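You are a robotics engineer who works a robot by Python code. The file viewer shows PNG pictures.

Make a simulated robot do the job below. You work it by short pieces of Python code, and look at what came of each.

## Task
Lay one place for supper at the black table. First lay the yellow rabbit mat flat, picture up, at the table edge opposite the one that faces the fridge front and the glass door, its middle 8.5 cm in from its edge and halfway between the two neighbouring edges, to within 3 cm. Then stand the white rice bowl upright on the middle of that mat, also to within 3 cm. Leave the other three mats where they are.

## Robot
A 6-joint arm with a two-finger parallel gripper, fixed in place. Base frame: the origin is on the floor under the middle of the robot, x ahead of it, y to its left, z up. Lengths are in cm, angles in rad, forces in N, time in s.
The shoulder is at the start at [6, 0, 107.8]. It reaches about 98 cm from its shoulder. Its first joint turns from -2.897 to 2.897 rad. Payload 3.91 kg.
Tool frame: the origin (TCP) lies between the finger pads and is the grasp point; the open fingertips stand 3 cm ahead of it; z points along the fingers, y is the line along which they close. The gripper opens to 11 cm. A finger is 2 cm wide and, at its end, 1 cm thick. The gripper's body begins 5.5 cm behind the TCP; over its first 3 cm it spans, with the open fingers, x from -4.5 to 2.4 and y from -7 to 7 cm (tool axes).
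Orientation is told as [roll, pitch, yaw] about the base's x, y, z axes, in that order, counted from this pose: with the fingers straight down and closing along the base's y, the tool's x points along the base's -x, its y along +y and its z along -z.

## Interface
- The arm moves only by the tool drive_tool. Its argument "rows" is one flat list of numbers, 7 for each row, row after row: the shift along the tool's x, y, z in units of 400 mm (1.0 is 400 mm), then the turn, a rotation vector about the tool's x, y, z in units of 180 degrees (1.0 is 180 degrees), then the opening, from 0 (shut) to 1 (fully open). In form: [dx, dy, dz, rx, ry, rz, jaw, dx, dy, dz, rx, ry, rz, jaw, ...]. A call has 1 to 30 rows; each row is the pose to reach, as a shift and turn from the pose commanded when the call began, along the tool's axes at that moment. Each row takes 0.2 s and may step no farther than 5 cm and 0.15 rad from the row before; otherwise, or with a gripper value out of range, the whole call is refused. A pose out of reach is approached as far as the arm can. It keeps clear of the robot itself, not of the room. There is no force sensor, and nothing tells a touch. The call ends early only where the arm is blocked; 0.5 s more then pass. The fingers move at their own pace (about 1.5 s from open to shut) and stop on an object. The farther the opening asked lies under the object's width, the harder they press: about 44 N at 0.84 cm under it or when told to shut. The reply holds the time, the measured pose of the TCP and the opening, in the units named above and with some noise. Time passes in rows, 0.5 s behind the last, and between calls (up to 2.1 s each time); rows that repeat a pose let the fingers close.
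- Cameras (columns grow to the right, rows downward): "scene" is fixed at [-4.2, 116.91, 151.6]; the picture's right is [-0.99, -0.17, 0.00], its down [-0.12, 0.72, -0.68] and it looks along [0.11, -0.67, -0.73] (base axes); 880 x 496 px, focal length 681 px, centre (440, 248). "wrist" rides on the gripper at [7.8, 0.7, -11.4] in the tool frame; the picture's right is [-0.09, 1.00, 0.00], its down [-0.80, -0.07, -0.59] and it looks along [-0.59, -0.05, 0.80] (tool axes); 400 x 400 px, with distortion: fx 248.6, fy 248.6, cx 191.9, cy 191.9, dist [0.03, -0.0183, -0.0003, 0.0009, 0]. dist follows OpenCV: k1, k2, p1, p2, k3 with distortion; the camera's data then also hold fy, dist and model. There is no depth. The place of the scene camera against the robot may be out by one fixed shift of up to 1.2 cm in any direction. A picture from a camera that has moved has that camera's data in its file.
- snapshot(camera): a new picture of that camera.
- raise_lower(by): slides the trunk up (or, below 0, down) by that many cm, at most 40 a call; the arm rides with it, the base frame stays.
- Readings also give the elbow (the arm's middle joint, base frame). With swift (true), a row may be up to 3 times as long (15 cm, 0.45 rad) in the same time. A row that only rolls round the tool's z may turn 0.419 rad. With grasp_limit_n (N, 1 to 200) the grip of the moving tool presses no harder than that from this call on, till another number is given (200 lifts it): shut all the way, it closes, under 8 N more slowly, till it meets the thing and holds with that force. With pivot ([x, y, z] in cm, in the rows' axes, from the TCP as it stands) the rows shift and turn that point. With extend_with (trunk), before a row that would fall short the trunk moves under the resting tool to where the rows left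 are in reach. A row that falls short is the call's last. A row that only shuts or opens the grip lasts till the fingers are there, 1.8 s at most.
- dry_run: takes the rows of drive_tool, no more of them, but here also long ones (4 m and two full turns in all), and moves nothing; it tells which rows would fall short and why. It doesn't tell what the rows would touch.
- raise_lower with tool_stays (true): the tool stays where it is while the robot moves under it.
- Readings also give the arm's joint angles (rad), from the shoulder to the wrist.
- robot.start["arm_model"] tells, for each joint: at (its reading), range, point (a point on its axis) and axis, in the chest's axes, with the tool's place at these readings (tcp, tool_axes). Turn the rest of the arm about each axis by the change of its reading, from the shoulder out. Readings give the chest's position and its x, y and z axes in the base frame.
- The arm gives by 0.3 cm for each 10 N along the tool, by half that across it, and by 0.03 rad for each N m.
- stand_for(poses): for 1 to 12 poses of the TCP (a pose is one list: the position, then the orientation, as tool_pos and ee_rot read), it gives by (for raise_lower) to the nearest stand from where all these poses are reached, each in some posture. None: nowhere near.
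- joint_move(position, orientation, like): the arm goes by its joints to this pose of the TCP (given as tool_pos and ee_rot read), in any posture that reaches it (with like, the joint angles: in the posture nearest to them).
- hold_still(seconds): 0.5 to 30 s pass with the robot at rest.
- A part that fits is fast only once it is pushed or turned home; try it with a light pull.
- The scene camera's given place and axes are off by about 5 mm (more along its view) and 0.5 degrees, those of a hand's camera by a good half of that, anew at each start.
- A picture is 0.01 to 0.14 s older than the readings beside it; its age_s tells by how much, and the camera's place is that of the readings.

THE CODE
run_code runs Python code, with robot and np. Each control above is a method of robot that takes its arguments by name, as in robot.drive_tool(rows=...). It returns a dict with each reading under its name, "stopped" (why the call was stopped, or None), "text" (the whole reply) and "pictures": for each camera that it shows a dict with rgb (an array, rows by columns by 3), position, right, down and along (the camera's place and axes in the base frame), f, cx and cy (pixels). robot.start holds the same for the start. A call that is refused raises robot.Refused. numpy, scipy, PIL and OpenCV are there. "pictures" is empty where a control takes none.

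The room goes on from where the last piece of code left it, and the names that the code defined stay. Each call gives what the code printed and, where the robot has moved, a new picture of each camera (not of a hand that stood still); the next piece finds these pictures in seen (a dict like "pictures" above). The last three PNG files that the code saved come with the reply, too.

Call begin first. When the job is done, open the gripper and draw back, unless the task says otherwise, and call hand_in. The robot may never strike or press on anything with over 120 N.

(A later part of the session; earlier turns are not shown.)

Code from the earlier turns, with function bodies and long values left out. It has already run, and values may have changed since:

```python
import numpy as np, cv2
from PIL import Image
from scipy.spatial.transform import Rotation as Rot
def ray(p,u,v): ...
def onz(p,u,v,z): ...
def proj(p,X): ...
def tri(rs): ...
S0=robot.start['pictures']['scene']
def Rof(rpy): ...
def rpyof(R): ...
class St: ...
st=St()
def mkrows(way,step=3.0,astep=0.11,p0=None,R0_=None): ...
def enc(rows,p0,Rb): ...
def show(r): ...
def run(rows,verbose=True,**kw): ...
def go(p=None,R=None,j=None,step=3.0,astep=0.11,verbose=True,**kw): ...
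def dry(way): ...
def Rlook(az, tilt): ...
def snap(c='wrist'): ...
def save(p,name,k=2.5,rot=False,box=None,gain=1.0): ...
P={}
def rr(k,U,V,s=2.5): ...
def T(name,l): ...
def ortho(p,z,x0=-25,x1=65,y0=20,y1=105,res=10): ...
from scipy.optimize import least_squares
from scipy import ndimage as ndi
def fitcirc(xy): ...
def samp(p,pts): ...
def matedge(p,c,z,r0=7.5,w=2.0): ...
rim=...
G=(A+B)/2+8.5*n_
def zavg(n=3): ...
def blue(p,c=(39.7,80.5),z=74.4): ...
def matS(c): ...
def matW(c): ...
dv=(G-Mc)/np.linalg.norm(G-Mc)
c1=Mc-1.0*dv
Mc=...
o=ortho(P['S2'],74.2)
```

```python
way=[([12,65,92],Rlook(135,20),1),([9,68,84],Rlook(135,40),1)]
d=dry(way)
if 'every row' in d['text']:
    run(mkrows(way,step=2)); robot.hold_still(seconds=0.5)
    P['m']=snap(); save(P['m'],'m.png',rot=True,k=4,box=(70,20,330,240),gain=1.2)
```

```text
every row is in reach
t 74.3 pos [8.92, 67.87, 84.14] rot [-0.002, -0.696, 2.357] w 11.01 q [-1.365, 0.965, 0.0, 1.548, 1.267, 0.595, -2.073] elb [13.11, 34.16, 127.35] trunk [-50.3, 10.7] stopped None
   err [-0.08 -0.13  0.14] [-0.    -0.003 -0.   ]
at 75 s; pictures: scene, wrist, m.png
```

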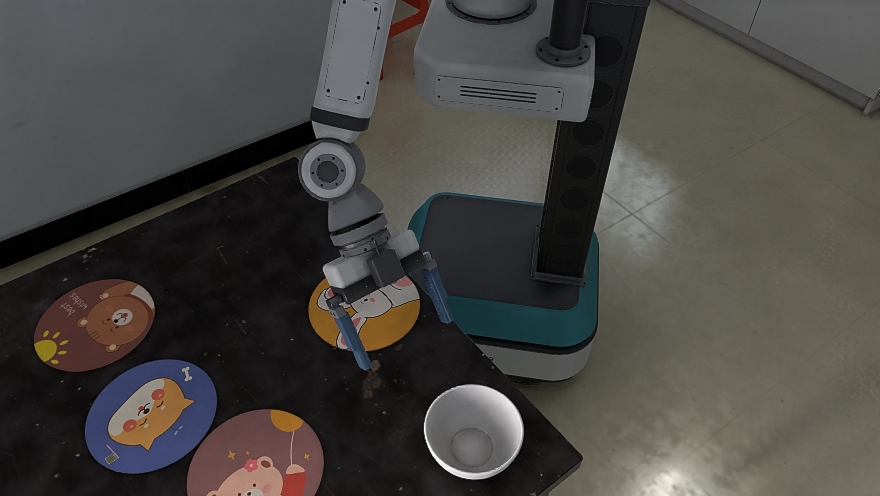

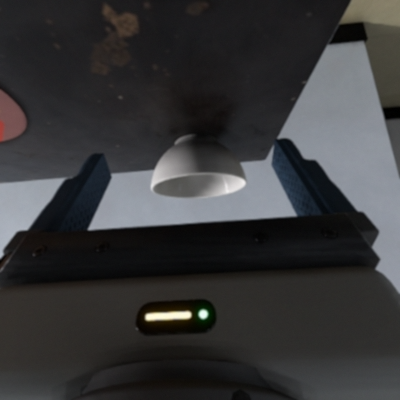

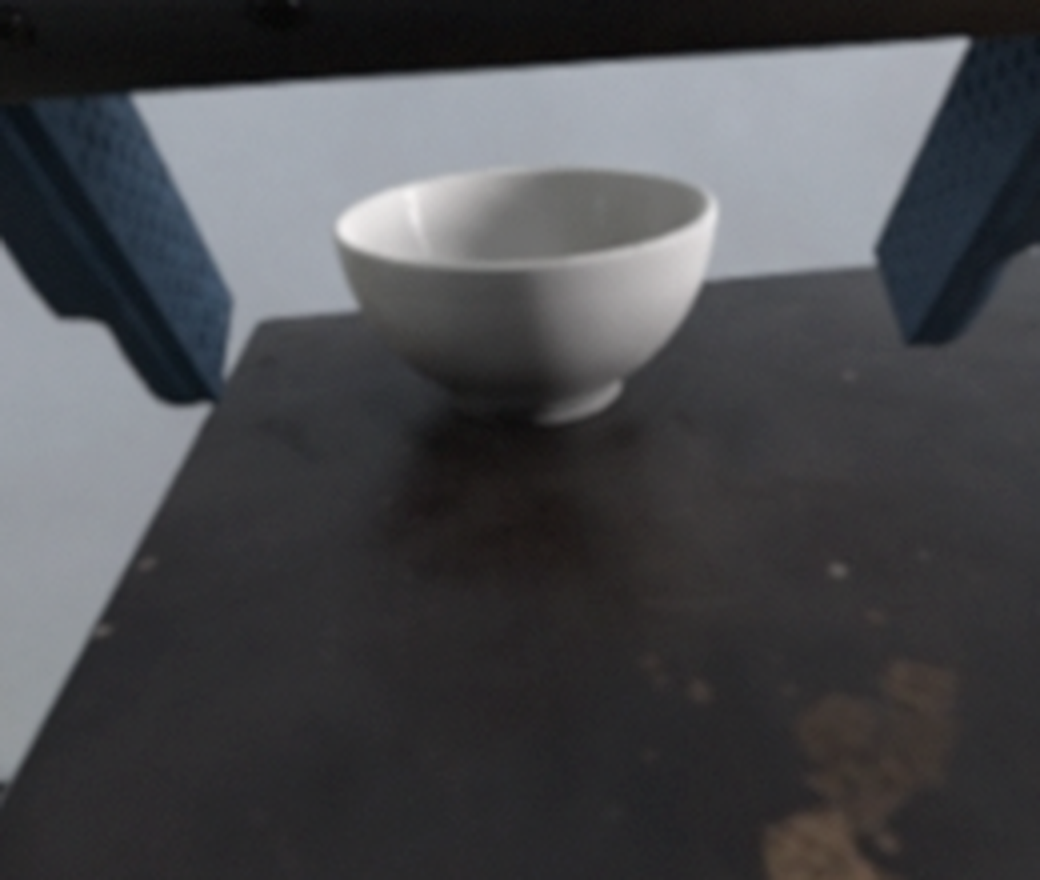

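```python
def mray(U,V): return ray(P['m'],70+(1040-U-.5)/4-.5,20+(880-V-.5)/4-.5)
rimm=[(334,235),(718,208),(560,167),(450,176),(660,176),(380,197)]
allr=[mray(*x) for x in rimm]
for k,l in rim.items():
    if k!='S0': allr+=[rr(k,U,V) for U,V in l]
def res(q):
    out=[]
    for o,d in allr:
        a=np.linspace(0,2*np.pi,1500); C=np.c_[q[0]+q[3]*np.cos(a),q[1]+q[3]*np.sin(a),np.full(len(a),q[2])]-o
        out.append(np.min(np.linalg.norm(C-np.outer(C@d,d),axis=1)))
    return out
o=least_squares(res,[-1.6,78.5,80,5.75],diff_step=1e-3); print(o.x,np.round(o.fun,2))
bc=o.x[:2]
for U,V in [(718,210),(712,255),(700,295),(680,330),(655,360),(625,382),(622,397),(333,235),(342,275),(360,315),(390,350),(420,378),(455,398)]:
    oo,d=mray(U,V); t=((bc-oo[:2])@d[:2])/(d[:2]@d[:2]); X=oo+t*d
    print((U,V),'r',round(np.linalg.norm(X[:2]-bc),2),'z',round(X[2],2))
```

```text
[-1.6092312  78.45927538 80.20530324  5.73389546] [0.25 0.06 0.15 0.16 0.1  0.02 0.1  0.06 0.12 0.04 0.27 0.05 0.06 0.08
 0.09 0.09 0.1  0.03 0.15 0.19]
(718, 210) r 5.63 z 80.32
(712, 255) r 5.44 z 78.96
(700, 295) r 5.07 z 77.72
(680, 330) r 4.47 z 76.59
(655, 360) r 3.7 z 75.59
(625, 382) r 2.77 z 74.84
(622, 397) r 2.66 z 74.34
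(333, 235) r 5.49 z 80.31
(342, 275) r 5.36 z 79.1
(360, 315) r 4.98 z 77.81
(390, 350) r 4.23 z 76.56
(420, 378) r 3.44 z 75.51
(455, 398) r 2.45 z 74.68
at 75 s; pictures: none, as the robot has not moved
```

```python
yaw=10; inw=np.array([-np.sin(np.radians(yaw)),np.cos(np.radians(yaw)),0]); tl=np.radians(15)
Ry=Rlook(yaw,0)
ax=np.cross([0,0,-1],inw); Rg=Rot.from_rotvec(ax*tl).as_matrix()@Ry; print(Rg[:,2],Rg[:,1])
bc3=np.array([*bc,0.])
pg=bc3-5.68*inw+np.array([0,0,81.05])
off=pg-bc3
pt=np.array([16.75,59.05,0])+off+np.array([0,0,0.4])
zt=Rg[:,2]
way=[([10,65,94],Rlook(120,10),0.33),(pg-11*zt,Rg,0.33),(pg-5*zt,Rg,0.33)]
d=dry(way+[(pg,Rg,0.33),(pg+[0,0,5],Rg,0),(pt+[0,0,5],Rg,0),(pt,Rg,0),(pt-10*zt,Rg,0.33)])
if 'every row' in d['text']:
    run(mkrows(way[:2],step=2)); go(*way[2],step=1); robot.hold_still(seconds=0.5)
    P['n']=snap(); save(P['n'],'n.png',gain=1.2)
```

```text
[-0.04494346  0.254887   -0.96592583] [-0.16773126  0.95125124  0.25881905]
every row is in reach
t 80.1 pos [-0.21, 70.14, 91.65] rot [0.257, -0.004, 0.173] w 3.62 q [-1.653, 0.876, 0.0, 1.337, 0.03, 0.672, 1.459] elb [3.43, 32.84, 130.55] trunk [-50.3, 10.7] stopped None
   err [-0.08  0.08 -0.03] [-0.004 -0.005 -0.002]
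t 81.6 pos [-0.66, 71.62, 85.78] rot [0.257, -0.004, 0.174] w 3.62 q [-1.656, 1.0, 0.0, 1.262, 0.03, 0.621, 1.459] elb [2.96, 35.79, 126.21] trunk [-50.3, 10.7] stopped None
   err [-0.26  0.03 -0.1 ] [-0.004 -0.005 -0.001]
at 82 s; pictures: scene, wrist, n.png
```

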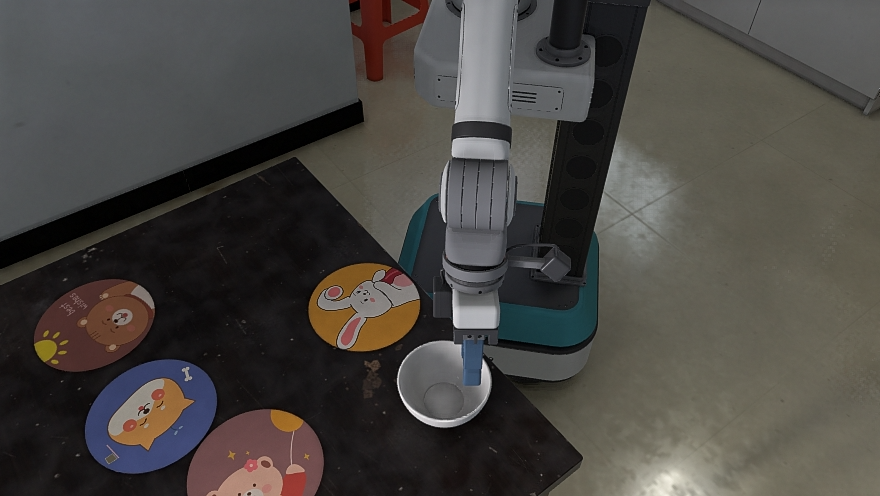

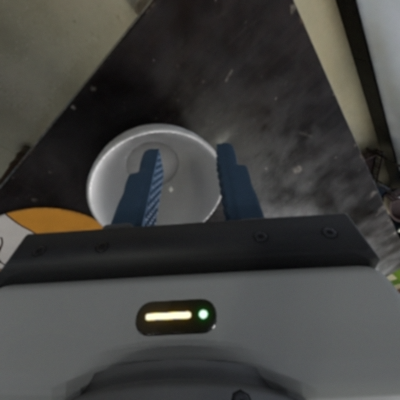

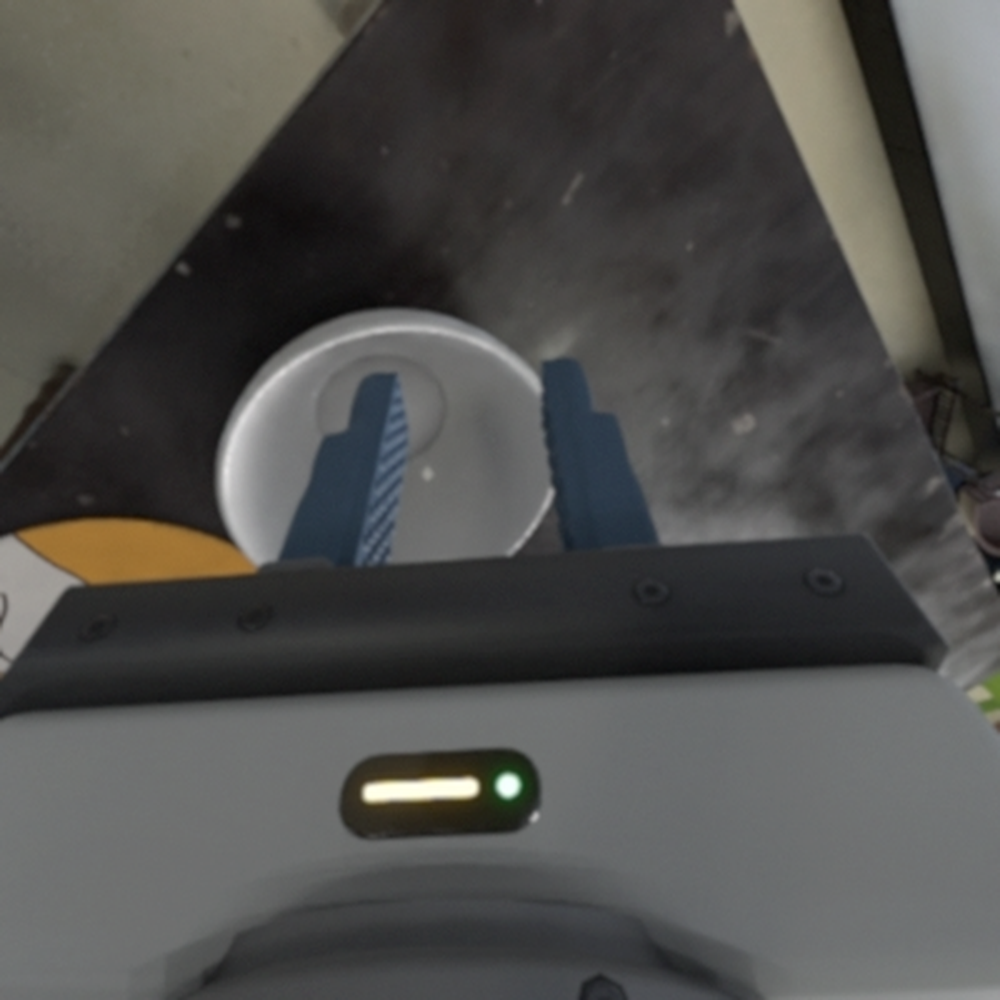

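```python
def rimS(p,c,z=80.2,w=1.2):
    out=[]
    for a in np.linspace(0,2*np.pi,120,endpoint=False):
        rs=np.arange(5.7-w,5.7+w,0.03); pts=np.c_[c[0]+rs*np.cos(a),c[1]+rs*np.sin(a),np.full(len(rs),z)]
        v=samp(p,pts).mean(1); g=np.gradient(ndi.gaussian_filter1d(v,2)); i=np.argmin(g)
        if g[i]<-2 and np.sin(a)<0.3: out.append(pts[i,:2])
    return fitcirc(np.array(out))
print('old',rimS(S0,bc))
for i in range(3):
    p=snap('scene'); c=onz(p,444,381,80.2); q,e=rimS(p,c); q,e=rimS(p,q,w=0.5); print(np.round(q,2),round(e,3)); robot.hold_still(seconds=1.5)
print('mat',matS(G)[0],'blue',blue(p))
xy=np.array([onz(P['n'],(U+.5)/2.5-.5,(V+.5)/2.5-.5,80.2)[:2] for U,V in [(217,475),(225,520),(250,565),(232,425),(530,375),(553,495),(518,552)]]); print(fitcirc(xy))
P['S3']=p
a=np.hstack([ortho(x,74.4,-18,32,48,92,16) for x in (P['S2'],p)]); Image.fromarray((255*(a/255.)**0.7).astype(np.uint8)).save('cmp.png')
```

```text
old (array([-1.53553993, 78.6872088 ,  5.71995369]), np.float64(0.021696654167471685))
[ 2.82 72.94  5.74] 0.032
[ 3.92 72.6   5.59] 0.177
[ 3.92 72.61  5.59] 0.17
mat [16.68916427 59.02051894  7.98963465] blue [38.95543135 80.32952273  8.00421758]
(array([ 4.12413809, 70.78345577,  5.67251305]), np.float64(0.023735624981855885))
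at 87 s; pictures: scene, wrist, cmp.png
```

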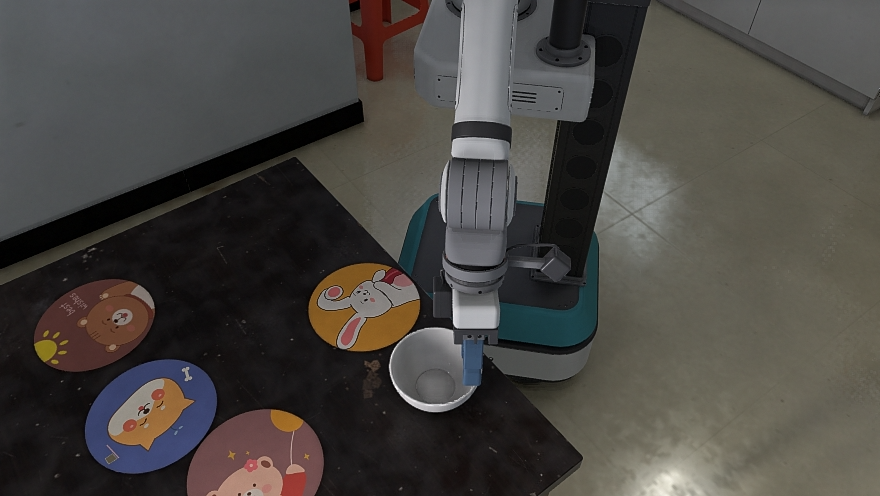

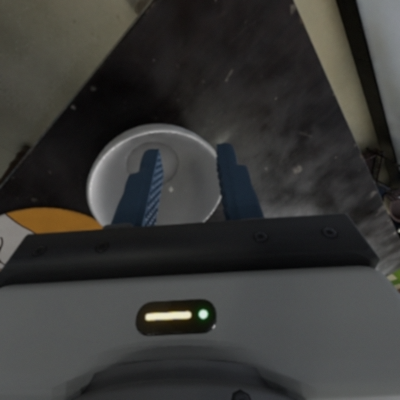

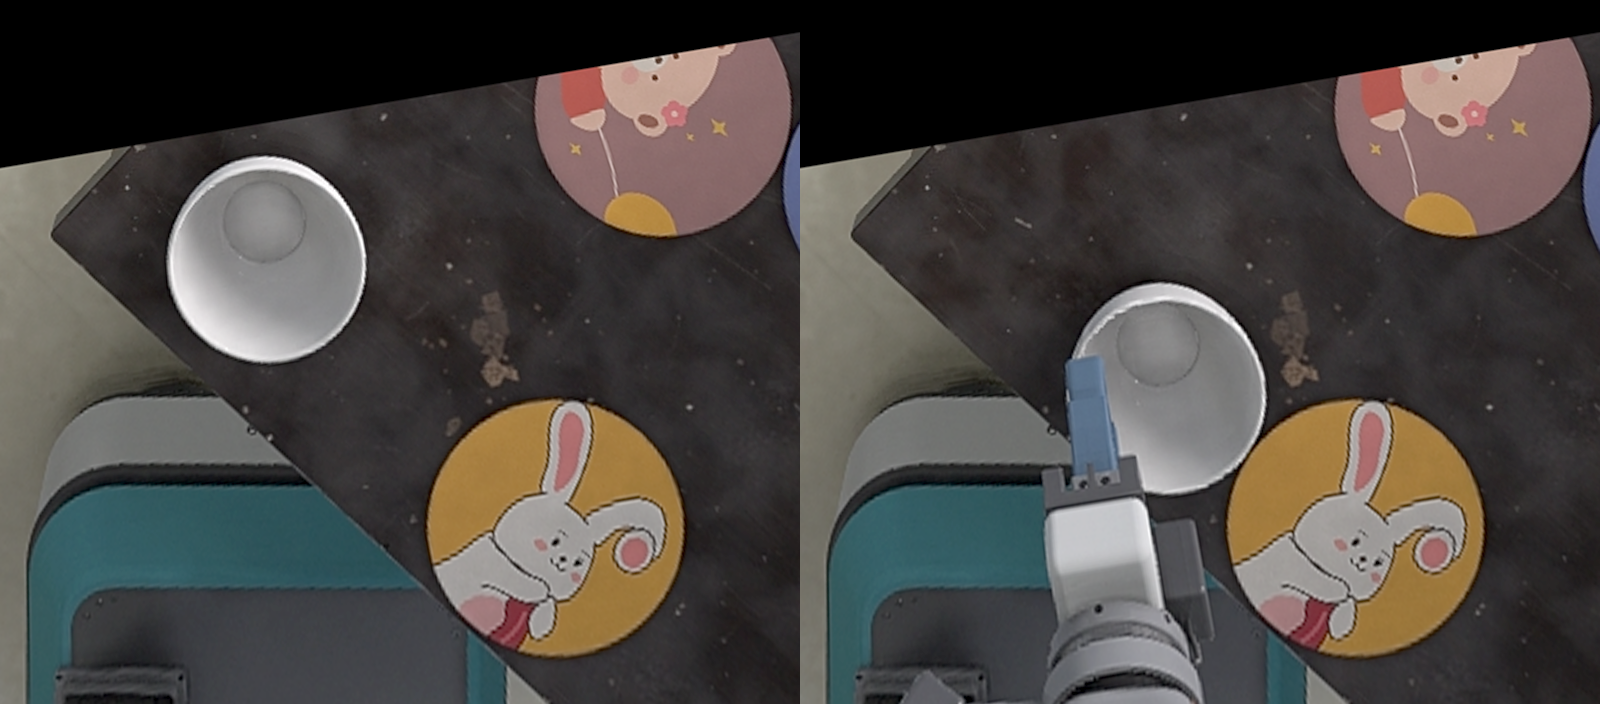

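```python
go(st.p+[0,0,5],step=1.5,verbose=False)
def plan(bc):
    bc3=np.array([bc[0],bc[1],0.]); return bc3-5.68*inw+np.array([0,0,81.05])
bc=np.array([4.1,70.8]); pg=plan(bc)
go(pg-10*zt,step=1.5,verbose=False); go(pg-5.5*zt,step=1); robot.hold_still(seconds=1.0)
P['o']=snap(); p=snap('scene')
q,e=rimS(p,bc); print('scene',np.round(q,2),e)
def overlay(p,c,name,k=2.5,z=80.2,r=5.73):
    im=cv2.resize((255*(p['rgb']/255.)**0.8).astype(np.uint8),None,fx=k,fy=k,interpolation=cv2.INTER_CUBIC)
    a=np.linspace(0,2*np.pi,60); uv=proj(p,np.c_[c[0]+r*np.cos(a),c[1]+r*np.sin(a),np.full(60,z)])
    for u,v in uv: cv2.circle(im,(int((u+.5)*k),int((v+.5)*k)),2,(255,0,0),-1)
    Image.fromarray(im).save(name)
overlay(P['o'],bc,'n.png')
```

```text
t 91.5 pos [5.25, 63.57, 86.37] rot [0.257, -0.004, 0.174] w 3.62 q [-1.569, 0.822, 0.0, 1.625, 0.093, 0.442, 1.316] elb [5.66, 31.74, 132.47] trunk [-50.3, 10.7] stopped None
   err [-0.08 -0.23  0.01] [-0.004 -0.005 -0.001]
scene [ 4.22 71.11  5.75] 0.02083745233674339
at 92 s; pictures: scene, wrist, n.png
```

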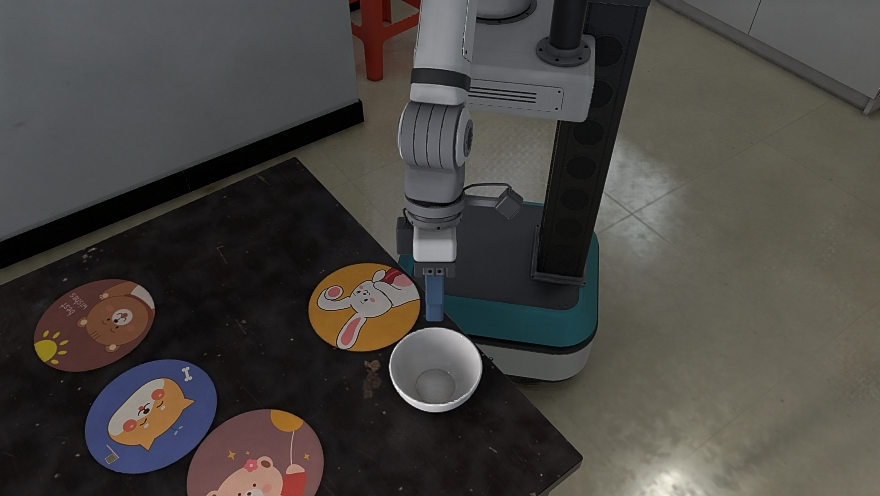

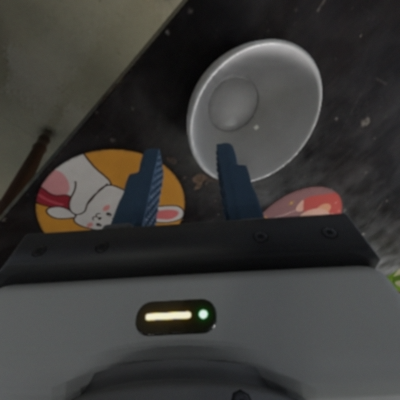

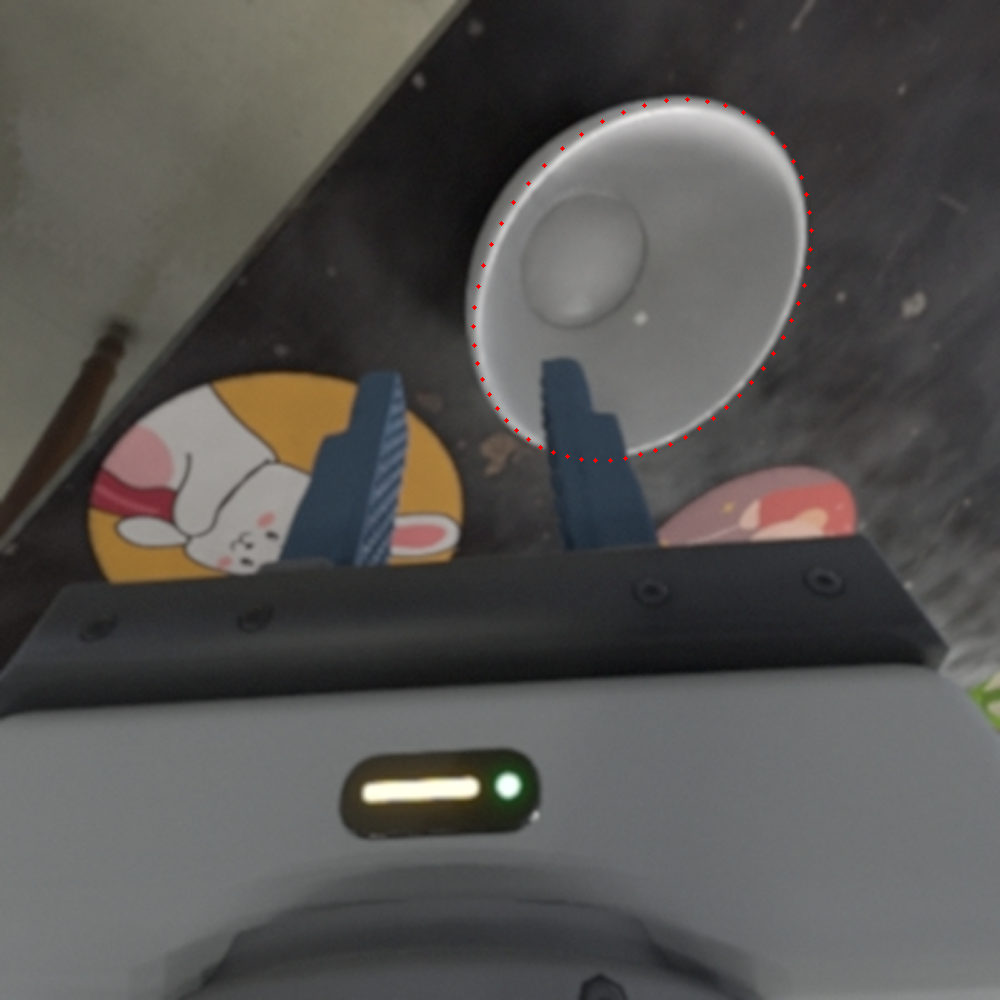

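```python
bc=np.array([4.12,70.85]); pg=plan(bc); pt=plan([16.7,59.0])+[0,0,0.4]
dry([(pg,Rg,0.33),(pg+[0,0,3.5],Rg,0),(pt+[0,0,3],Rg,0),(pt,Rg,0),(pt-7*zt,Rg,0.33)])
q,e=rimS(snap('scene'),bc); print(q,e)
if np.linalg.norm(q[:2]-[4.22,71.11])<0.3:
    go(pg-2.5*zt,step=0.8,verbose=False); go(pg,step=0.5); robot.hold_still(seconds=0.5)
    P['p']=snap(); overlay(P['p'],bc,'n.png')
```

```text
every row is in reach
[ 4.21779952 71.1123242   5.75072782] 0.02303398094177922
t 95.2 pos [5.13, 65.07, 81.04] rot [0.257, -0.004, 0.174] w 3.62 q [-1.573, 0.946, 0.0, 1.55, 0.103, 0.393, 1.307] elb [5.77, 34.68, 128.05] trunk [-50.3, 10.7] stopped None
   err [ 0.02 -0.19 -0.01] [-0.004 -0.005 -0.001]
at 96 s; pictures: scene, wrist, n.png
```

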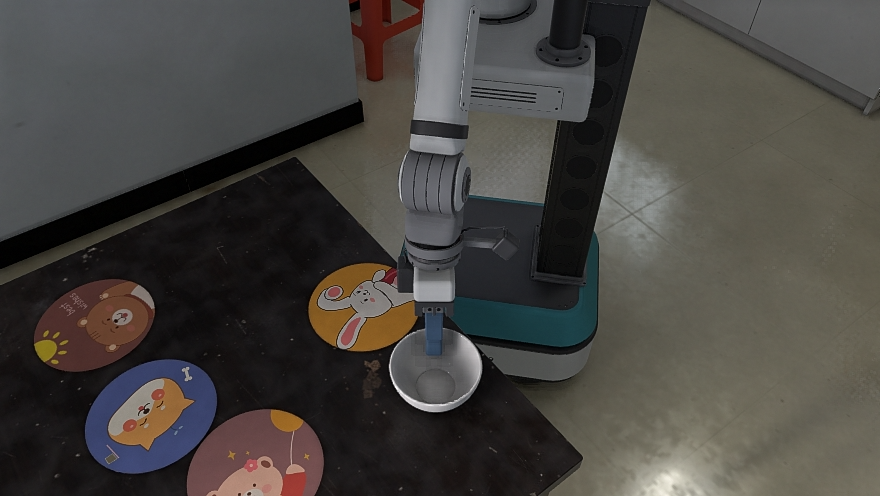

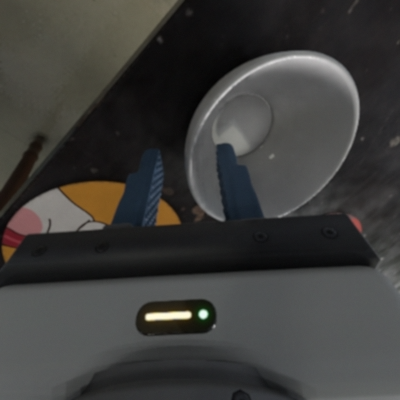

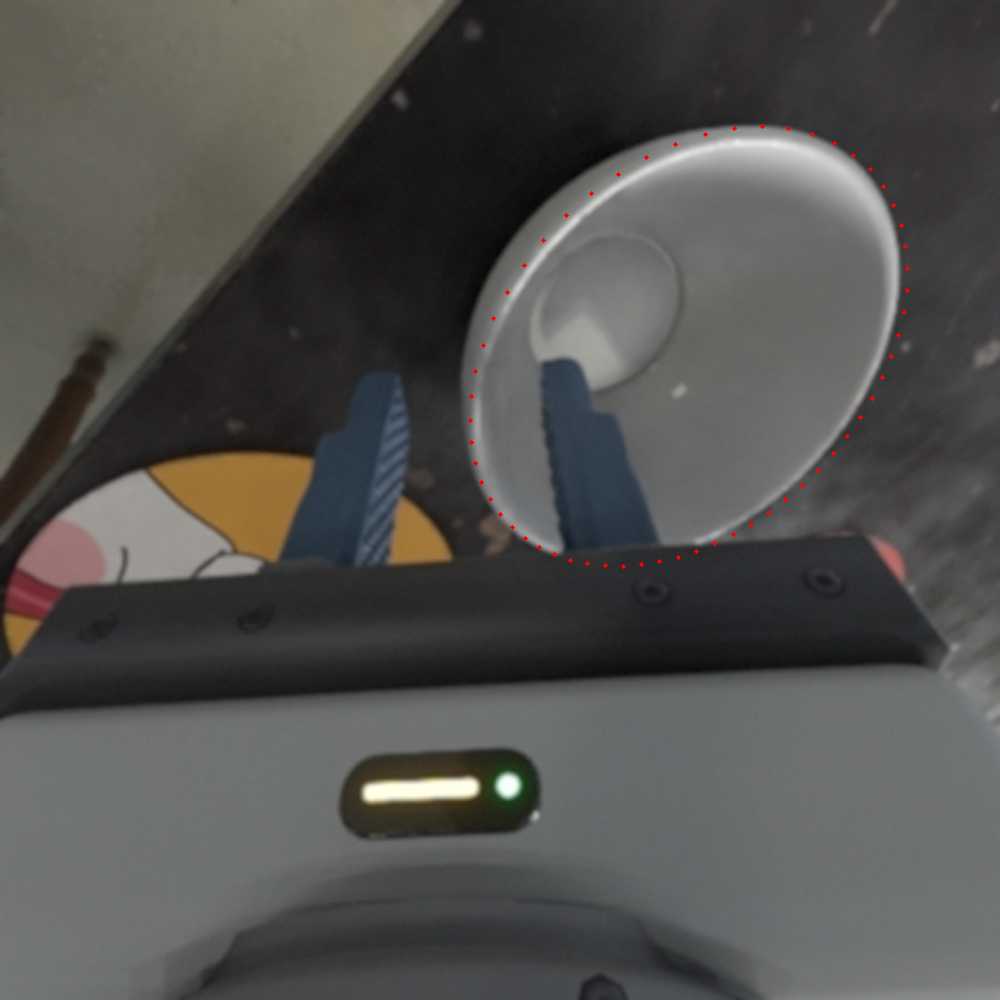

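```python
run([(st.p,st.R,j) for j in (0.27,0.22,0.17,0.13,0.10,0.10)],grasp_limit_n=30,verbose=False)
r=go(j=0.0); r=robot.hold_still(seconds=0.7); show(r)
P['q']=snap(); print(rimS(snap('scene'),bc))
go(st.p+[0,0,2.5],step=0.4); r=robot.hold_still(seconds=0.7); show(r)
P['r']=snap()
a=np.hstack([P['q']['rgb'],P['r']['rgb']]); Image.fromarray(a).resize((1600,800),Image.LANCZOS).save('jk.png')
```

```text
t 98.7 pos [5.15, 65.05, 81.0] rot [0.259, 0.0, 0.174] w 0.83 q [-1.571, 0.946, 0.0, 1.552, 0.122, 0.391, 1.29] elb [6.0, 34.75, 128.15] trunk [-50.3, 10.7] stopped None
   err [ 0.04 -0.21 -0.05] [-0.003 -0.    -0.001]
t 99.4 pos [5.15, 65.06, 81.01] rot [0.259, 0.0, 0.174] w 0.84 q [-1.571, 0.946, 0.0, 1.552, 0.122, 0.391, 1.288] elb [6.11, 34.63, 127.79] trunk [-50.3, 10.7] stopped None
(array([ 4.41011351, 71.16045019,  5.73232288]), np.float64(0.013623192997773259))
t 101.3 pos [5.1, 65.1, 83.66] rot [0.259, 0.0, 0.174] w 0.84 q [-1.571, 0.899, 0.0, 1.56, 0.112, 0.429, 1.3] elb [5.96, 33.91, 129.76] trunk [-50.3, 10.7] stopped None
   err [-0.01 -0.16  0.11] [-0.003 -0.    -0.001]
t 102.0 pos [5.1, 65.09, 83.64] rot [0.257, 0.0, 0.174] w 0.84 q [-1.571, 0.899, 0.0, 1.559, 0.112, 0.429, 1.3] elb [5.96, 33.91, 129.76] trunk [-50.3, 10.7] stopped None
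at 102 s; pictures: scene, wrist, jk.png
```

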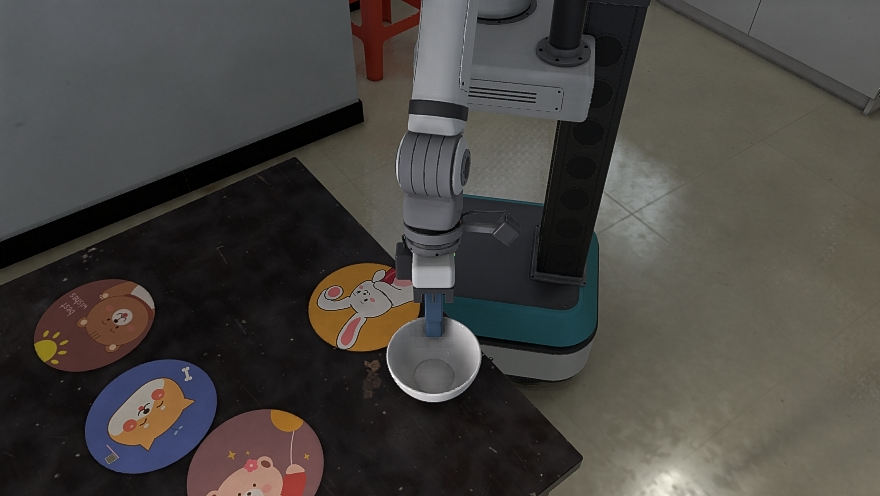

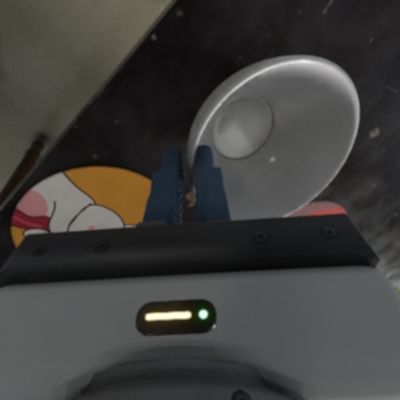

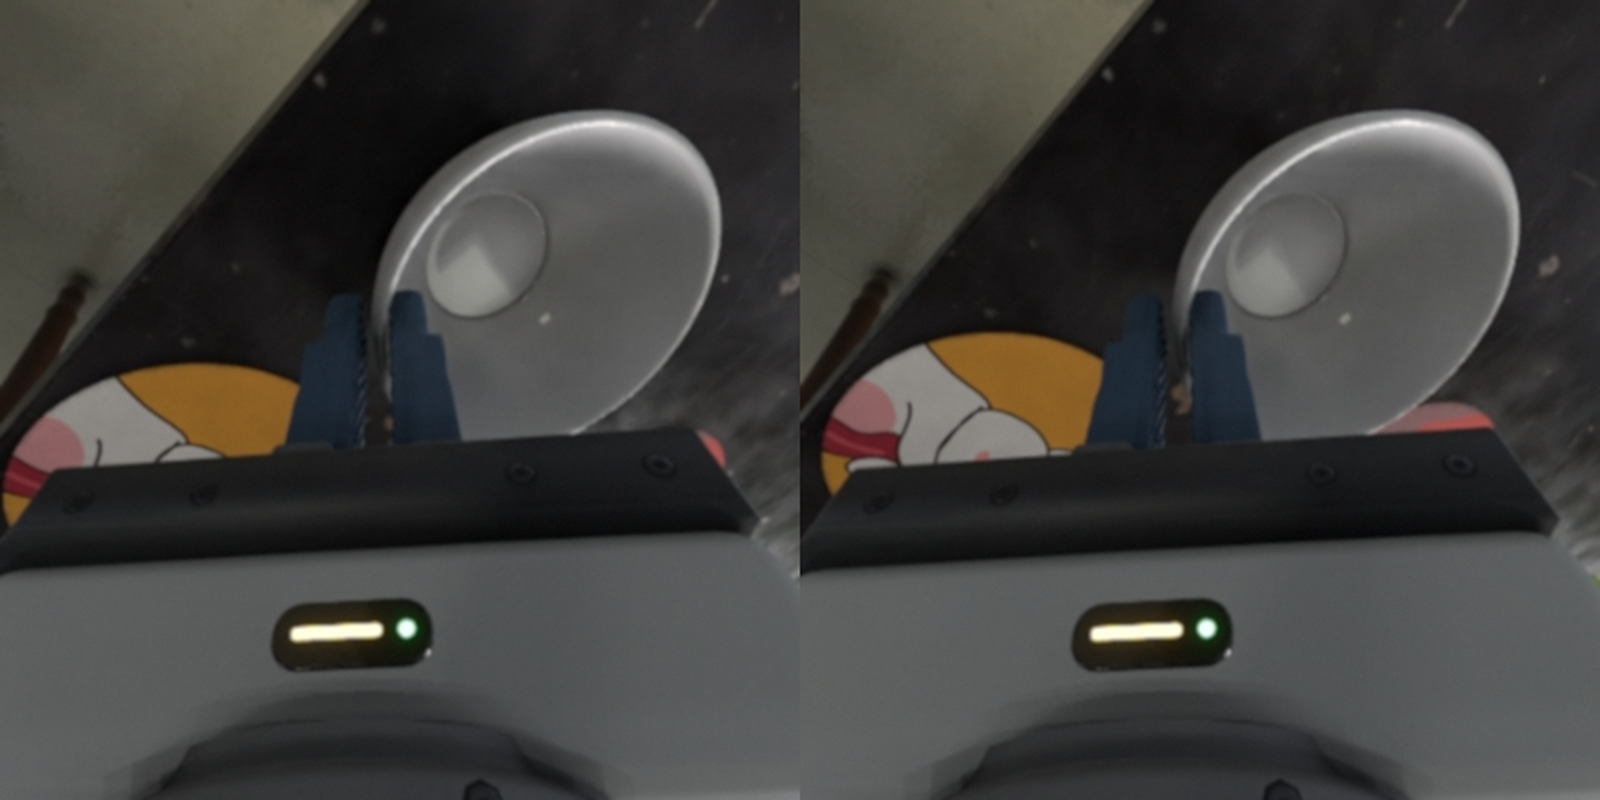

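```python
q,_=matS(G); print('mat',q)
pt=pg+np.array([q[0]-4.35,q[1]-71.0,0])
if np.linalg.norm(q[:2]-G)<0.5:
    go([*pt[:2],84.0],step=0.7); r=go([*pt[:2],82.6],step=0.35); robot.hold_still(seconds=0.5)
    p=snap('scene'); print(rimS(p,G,z=80.2+1.55)); print(matS(G)[0])
    P['s']=snap(); save(P['s'],'n.png',gain=1.2)
```

```text
mat [16.68920034 59.01692929  7.98641258]
t 107.3 pos [17.52, 53.21, 84.27] rot [0.259, 0.0, 0.174] w 0.84 q [-1.316, 0.726, 0.0, 1.944, 0.44, 0.258, 0.73] elb [13.53, 28.41, 135.42] trunk [-50.3, 10.7] stopped None
   err [ 0.07 -0.06  0.27] [-0.003 -0.    -0.001]
t 108.6 pos [17.49, 53.07, 82.71] rot [0.257, 0.0, 0.174] w 0.84 q [-1.318, 0.757, 0.0, 1.941, 0.485, 0.234, 0.682] elb [13.64, 29.25, 134.67] trunk [-50.3, 10.7] stopped None
   err [ 0.04 -0.2   0.11] [-0.005 -0.001 -0.001]
(array([16.72465603, 59.03337294,  5.71749956]), np.float64(0.02284548365693695))
[16.67932945 59.01745     7.99317766]
at 109 s; pictures: scene, wrist, n.png
```

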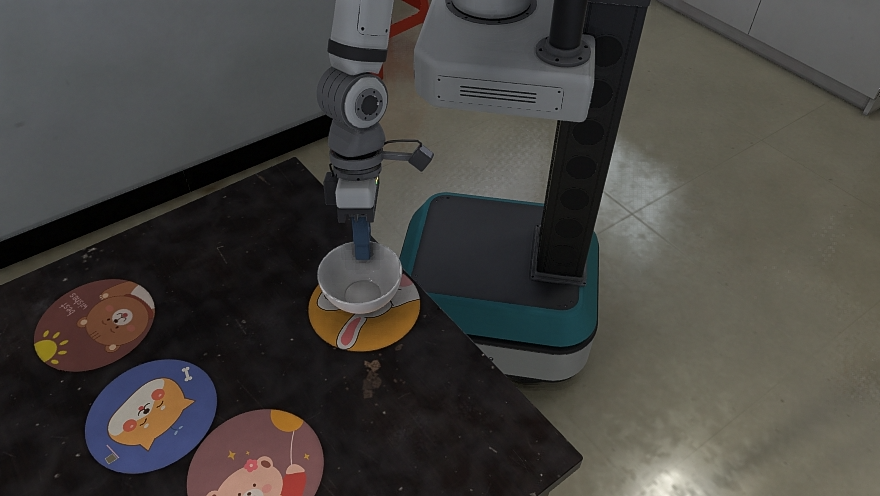

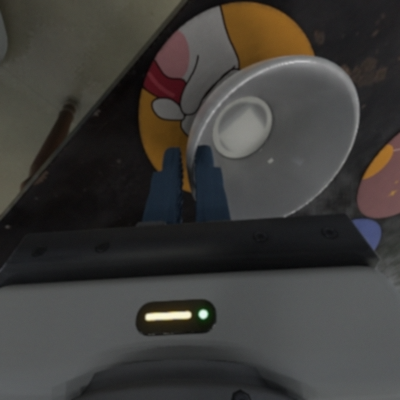

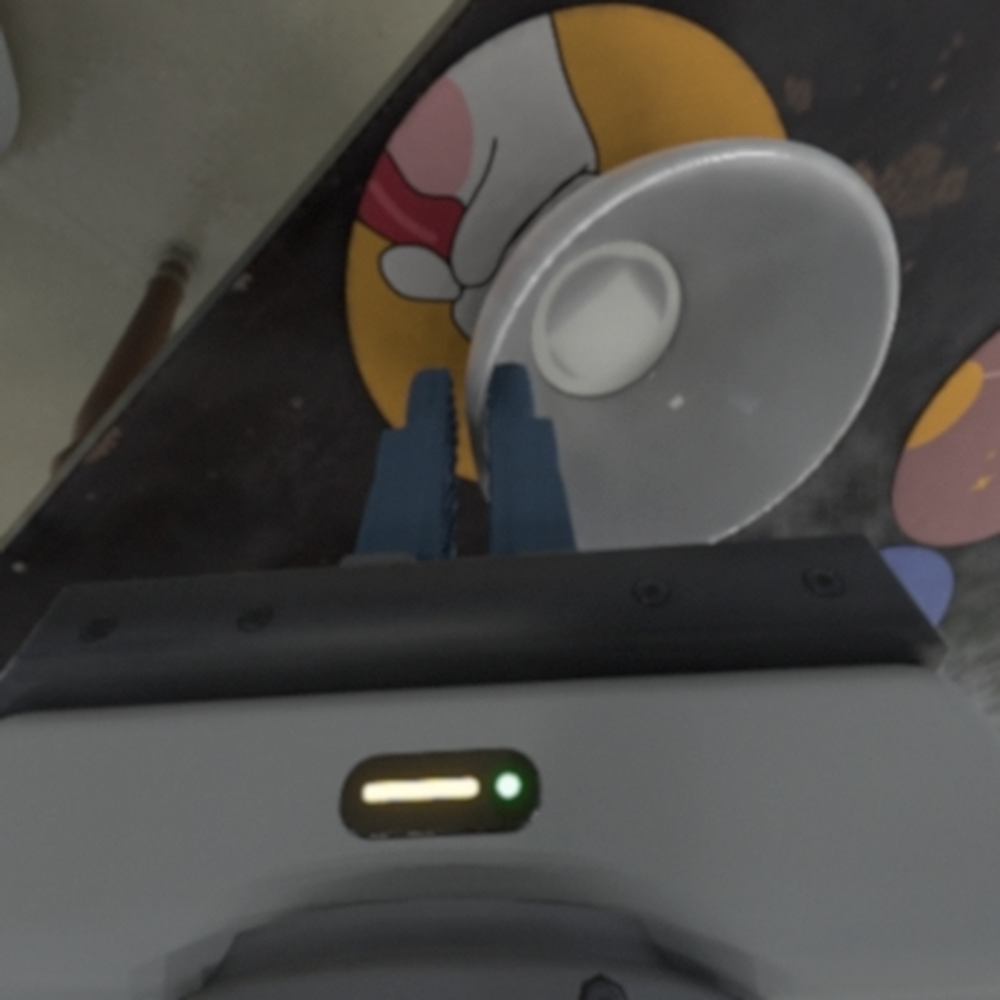

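```python
go([*pt[:2],81.9],step=0.25,verbose=False)
log=[]
for z in np.arange(81.75,80.9,-0.12):
    r=go([*pt[:2],z],verbose=False); m=zavg(2); log.append(m[2]-z)
    print(round(z,2),np.round(m,2),round(m[2]-z,2),r['ee_rot'],r['gripper_width'])
    if z<81.4 and m[2]-z>0.17: break
P['t']=snap()
a=np.hstack([P['s']['rgb'],P['t']['rgb']]); Image.fromarray(a).resize((1600,800),Image.LANCZOS).save('jk.png')
```

```text
81.75 [17.37 53.21 81.8 ] 0.05 [0.257, 0.0, 0.174] 0.84
81.63 [17.53 53.07 81.52] -0.11 [0.259, 0.0, 0.174] 0.84
81.51 [17.35 53.06 81.44] -0.07 [0.257, 0.0, 0.174] 0.84
81.39 [17.44 53.08 81.44] 0.05 [0.257, 0.0, 0.174] 0.84
81.27 [17.45 53.   81.29] 0.02 [0.259, 0.0, 0.174] 0.84
81.15 [17.42 53.08 81.25] 0.1 [0.259, 0.0, 0.174] 0.84
81.03 [17.41 53.09 81.25] 0.22 [0.259, 0.0, 0.174] 0.84
at 120 s; pictures: scene, wrist, jk.png
```

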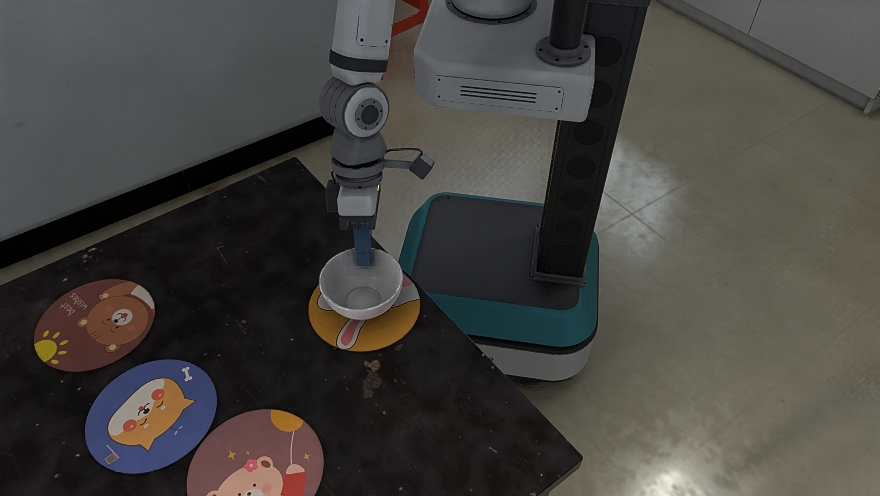

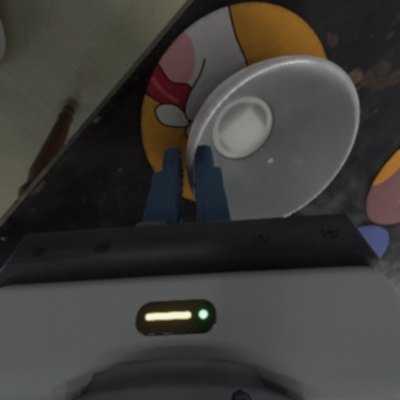

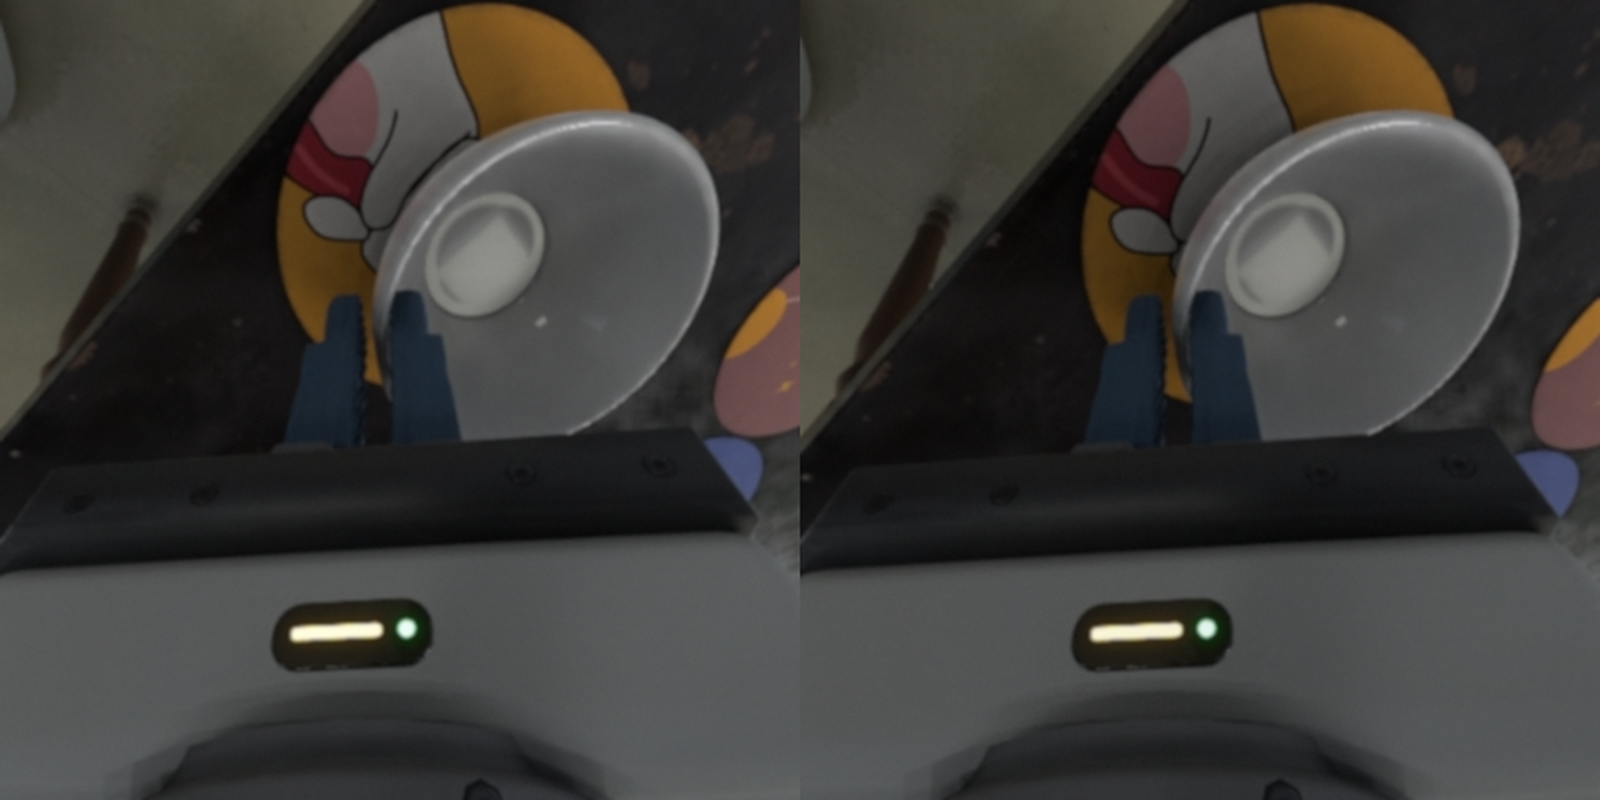

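```python
go([*pt[:2],81.18],verbose=False)
run([(st.p,st.R,j) for j in (0.06,0.10,0.14,0.18,0.22,0.26,0.30,0.33,0.33,0.33)]); 
print(rimS(snap('scene'),G,z=80.45))
d=dry([(st.p-5*zt,Rg,0.33),(st.p-5*zt+[0,0,6],Rg,0.33),([24,50,100],Rlook(60,0),1)])
if 'every row' in d['text'] and st.last['gripper_width']>3:
    go(st.p-5*zt,step=0.7); go(st.p+[0,0,6],step=1.5)
```

```text
t 123.0 pos [17.43, 53.19, 81.28] rot [0.257, -0.002, 0.174] w 3.66 q [-1.319, 0.789, 0.0, 1.934, 0.527, 0.211, 0.641] elb [13.88, 29.97, 133.34] trunk [-50.3, 10.7] stopped None
   err [-0.02 -0.08  0.1 ] [-0.004 -0.003 -0.001]
(array([16.6176759 , 59.21851701,  5.73805064]), np.float64(0.03484704264613203))
every row is in reach
t 125.2 pos [17.64, 51.96, 86.15] rot [0.257, -0.002, 0.174] w 3.66 q [-1.309, 0.67, 0.0, 1.986, 0.41, 0.274, 0.75] elb [13.03, 26.96, 136.74] trunk [-50.3, 10.7] stopped None
   err [-0.03 -0.04  0.14] [-0.004 -0.003 -0.001]
t 126.9 pos [17.71, 51.8, 92.01] rot [0.257, -0.002, 0.174] w 3.66 q [-1.307, 0.55, 0.0, 1.983, 0.288, 0.391, 0.878] elb [12.47, 23.33, 140.04] trunk [-50.3, 10.7] stopped None
   err [ 0.04 -0.2   0.  ] [-0.004 -0.003 -0.001]
at 127 s; pictures: scene, wrist
```

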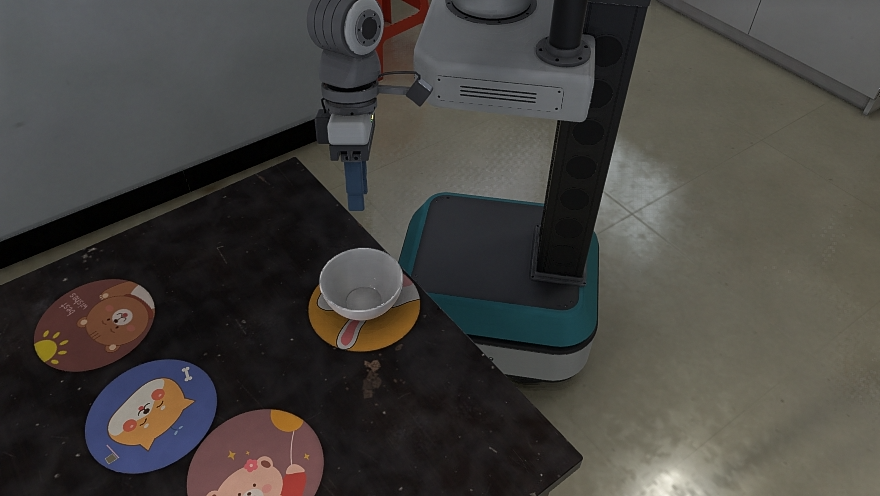

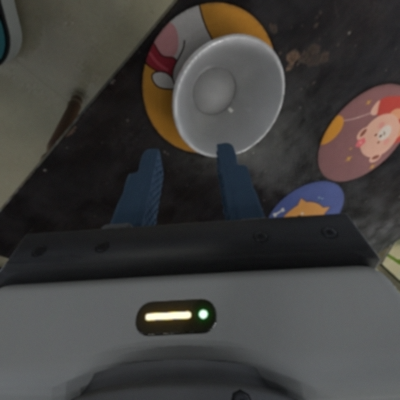

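```python
go([18,54,104],Rlook(45,0),1.0,step=2); robot.hold_still(seconds=4)
P['u']=snap(); save(P['u'],'u.png',gain=1.2)
p=snap('scene')
qm,_=fitcirc(matedge(p,G,74.4,8,0.8)); qb,_=rimS(p,G,z=80.45)
As=onz(S0,295.7,157,74.2)[:2]; Bs=onz(S0,582,457,74.2)[:2]; es=(Bs-As)/np.linalg.norm(Bs-As); ns=np.array([es[1],-es[0]])
print('mat in from edge',(qm[:2]-As)@ns,'off middle',(qm[:2]-(As+Bs)/2)@es,'bowl-mat',qb[:2]-qm[:2])
print('wrist mat',fitcirc(matedge(P['u'],G,74.5,8,0.7)))
for nm,c in (('pink',(23.5,85.3)),('brown',(53.2,68.5))):
    print(nm,[np.round(fitcirc(matedge(x,c,74.4,8,0.9))[0],2) for x in (S0,p)])
print('blue',blue(S0),blue(p))
save(p,'fin.png',k=2,gain=1.2)
```

```text
t 128.7 pos [17.88, 53.93, 103.99] rot [-0.001, 0.001, 0.788] w 10.99 q [-1.354, 0.485, 0.0, 1.658, 0.0, 0.998, 0.567] elb [10.78, 21.38, 141.29] trunk [-50.3, 10.7] stopped None
   err [-0.12 -0.07 -0.01] [-0.001 -0.     0.003]
mat in from edge 8.362602736981765 off middle -0.04690165609666407 bowl-mat [-0.05372678  0.16915273]
wrist mat (array([16.5504027 , 58.81780413,  7.98305429]), np.float64(0.02377097539475681))
pink [array([23.4 , 85.29,  8.  ]), array([23.4 , 85.29,  8.01])]
brown [array([53.15, 68.45,  8.02]), array([53.15, 68.45,  8.02])]
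blue [39.47398298 80.67883871  8.02061828] [38.95459352 80.32894262  8.00356888]
at 133 s; pictures: scene, wrist, u.png, fin.png
```

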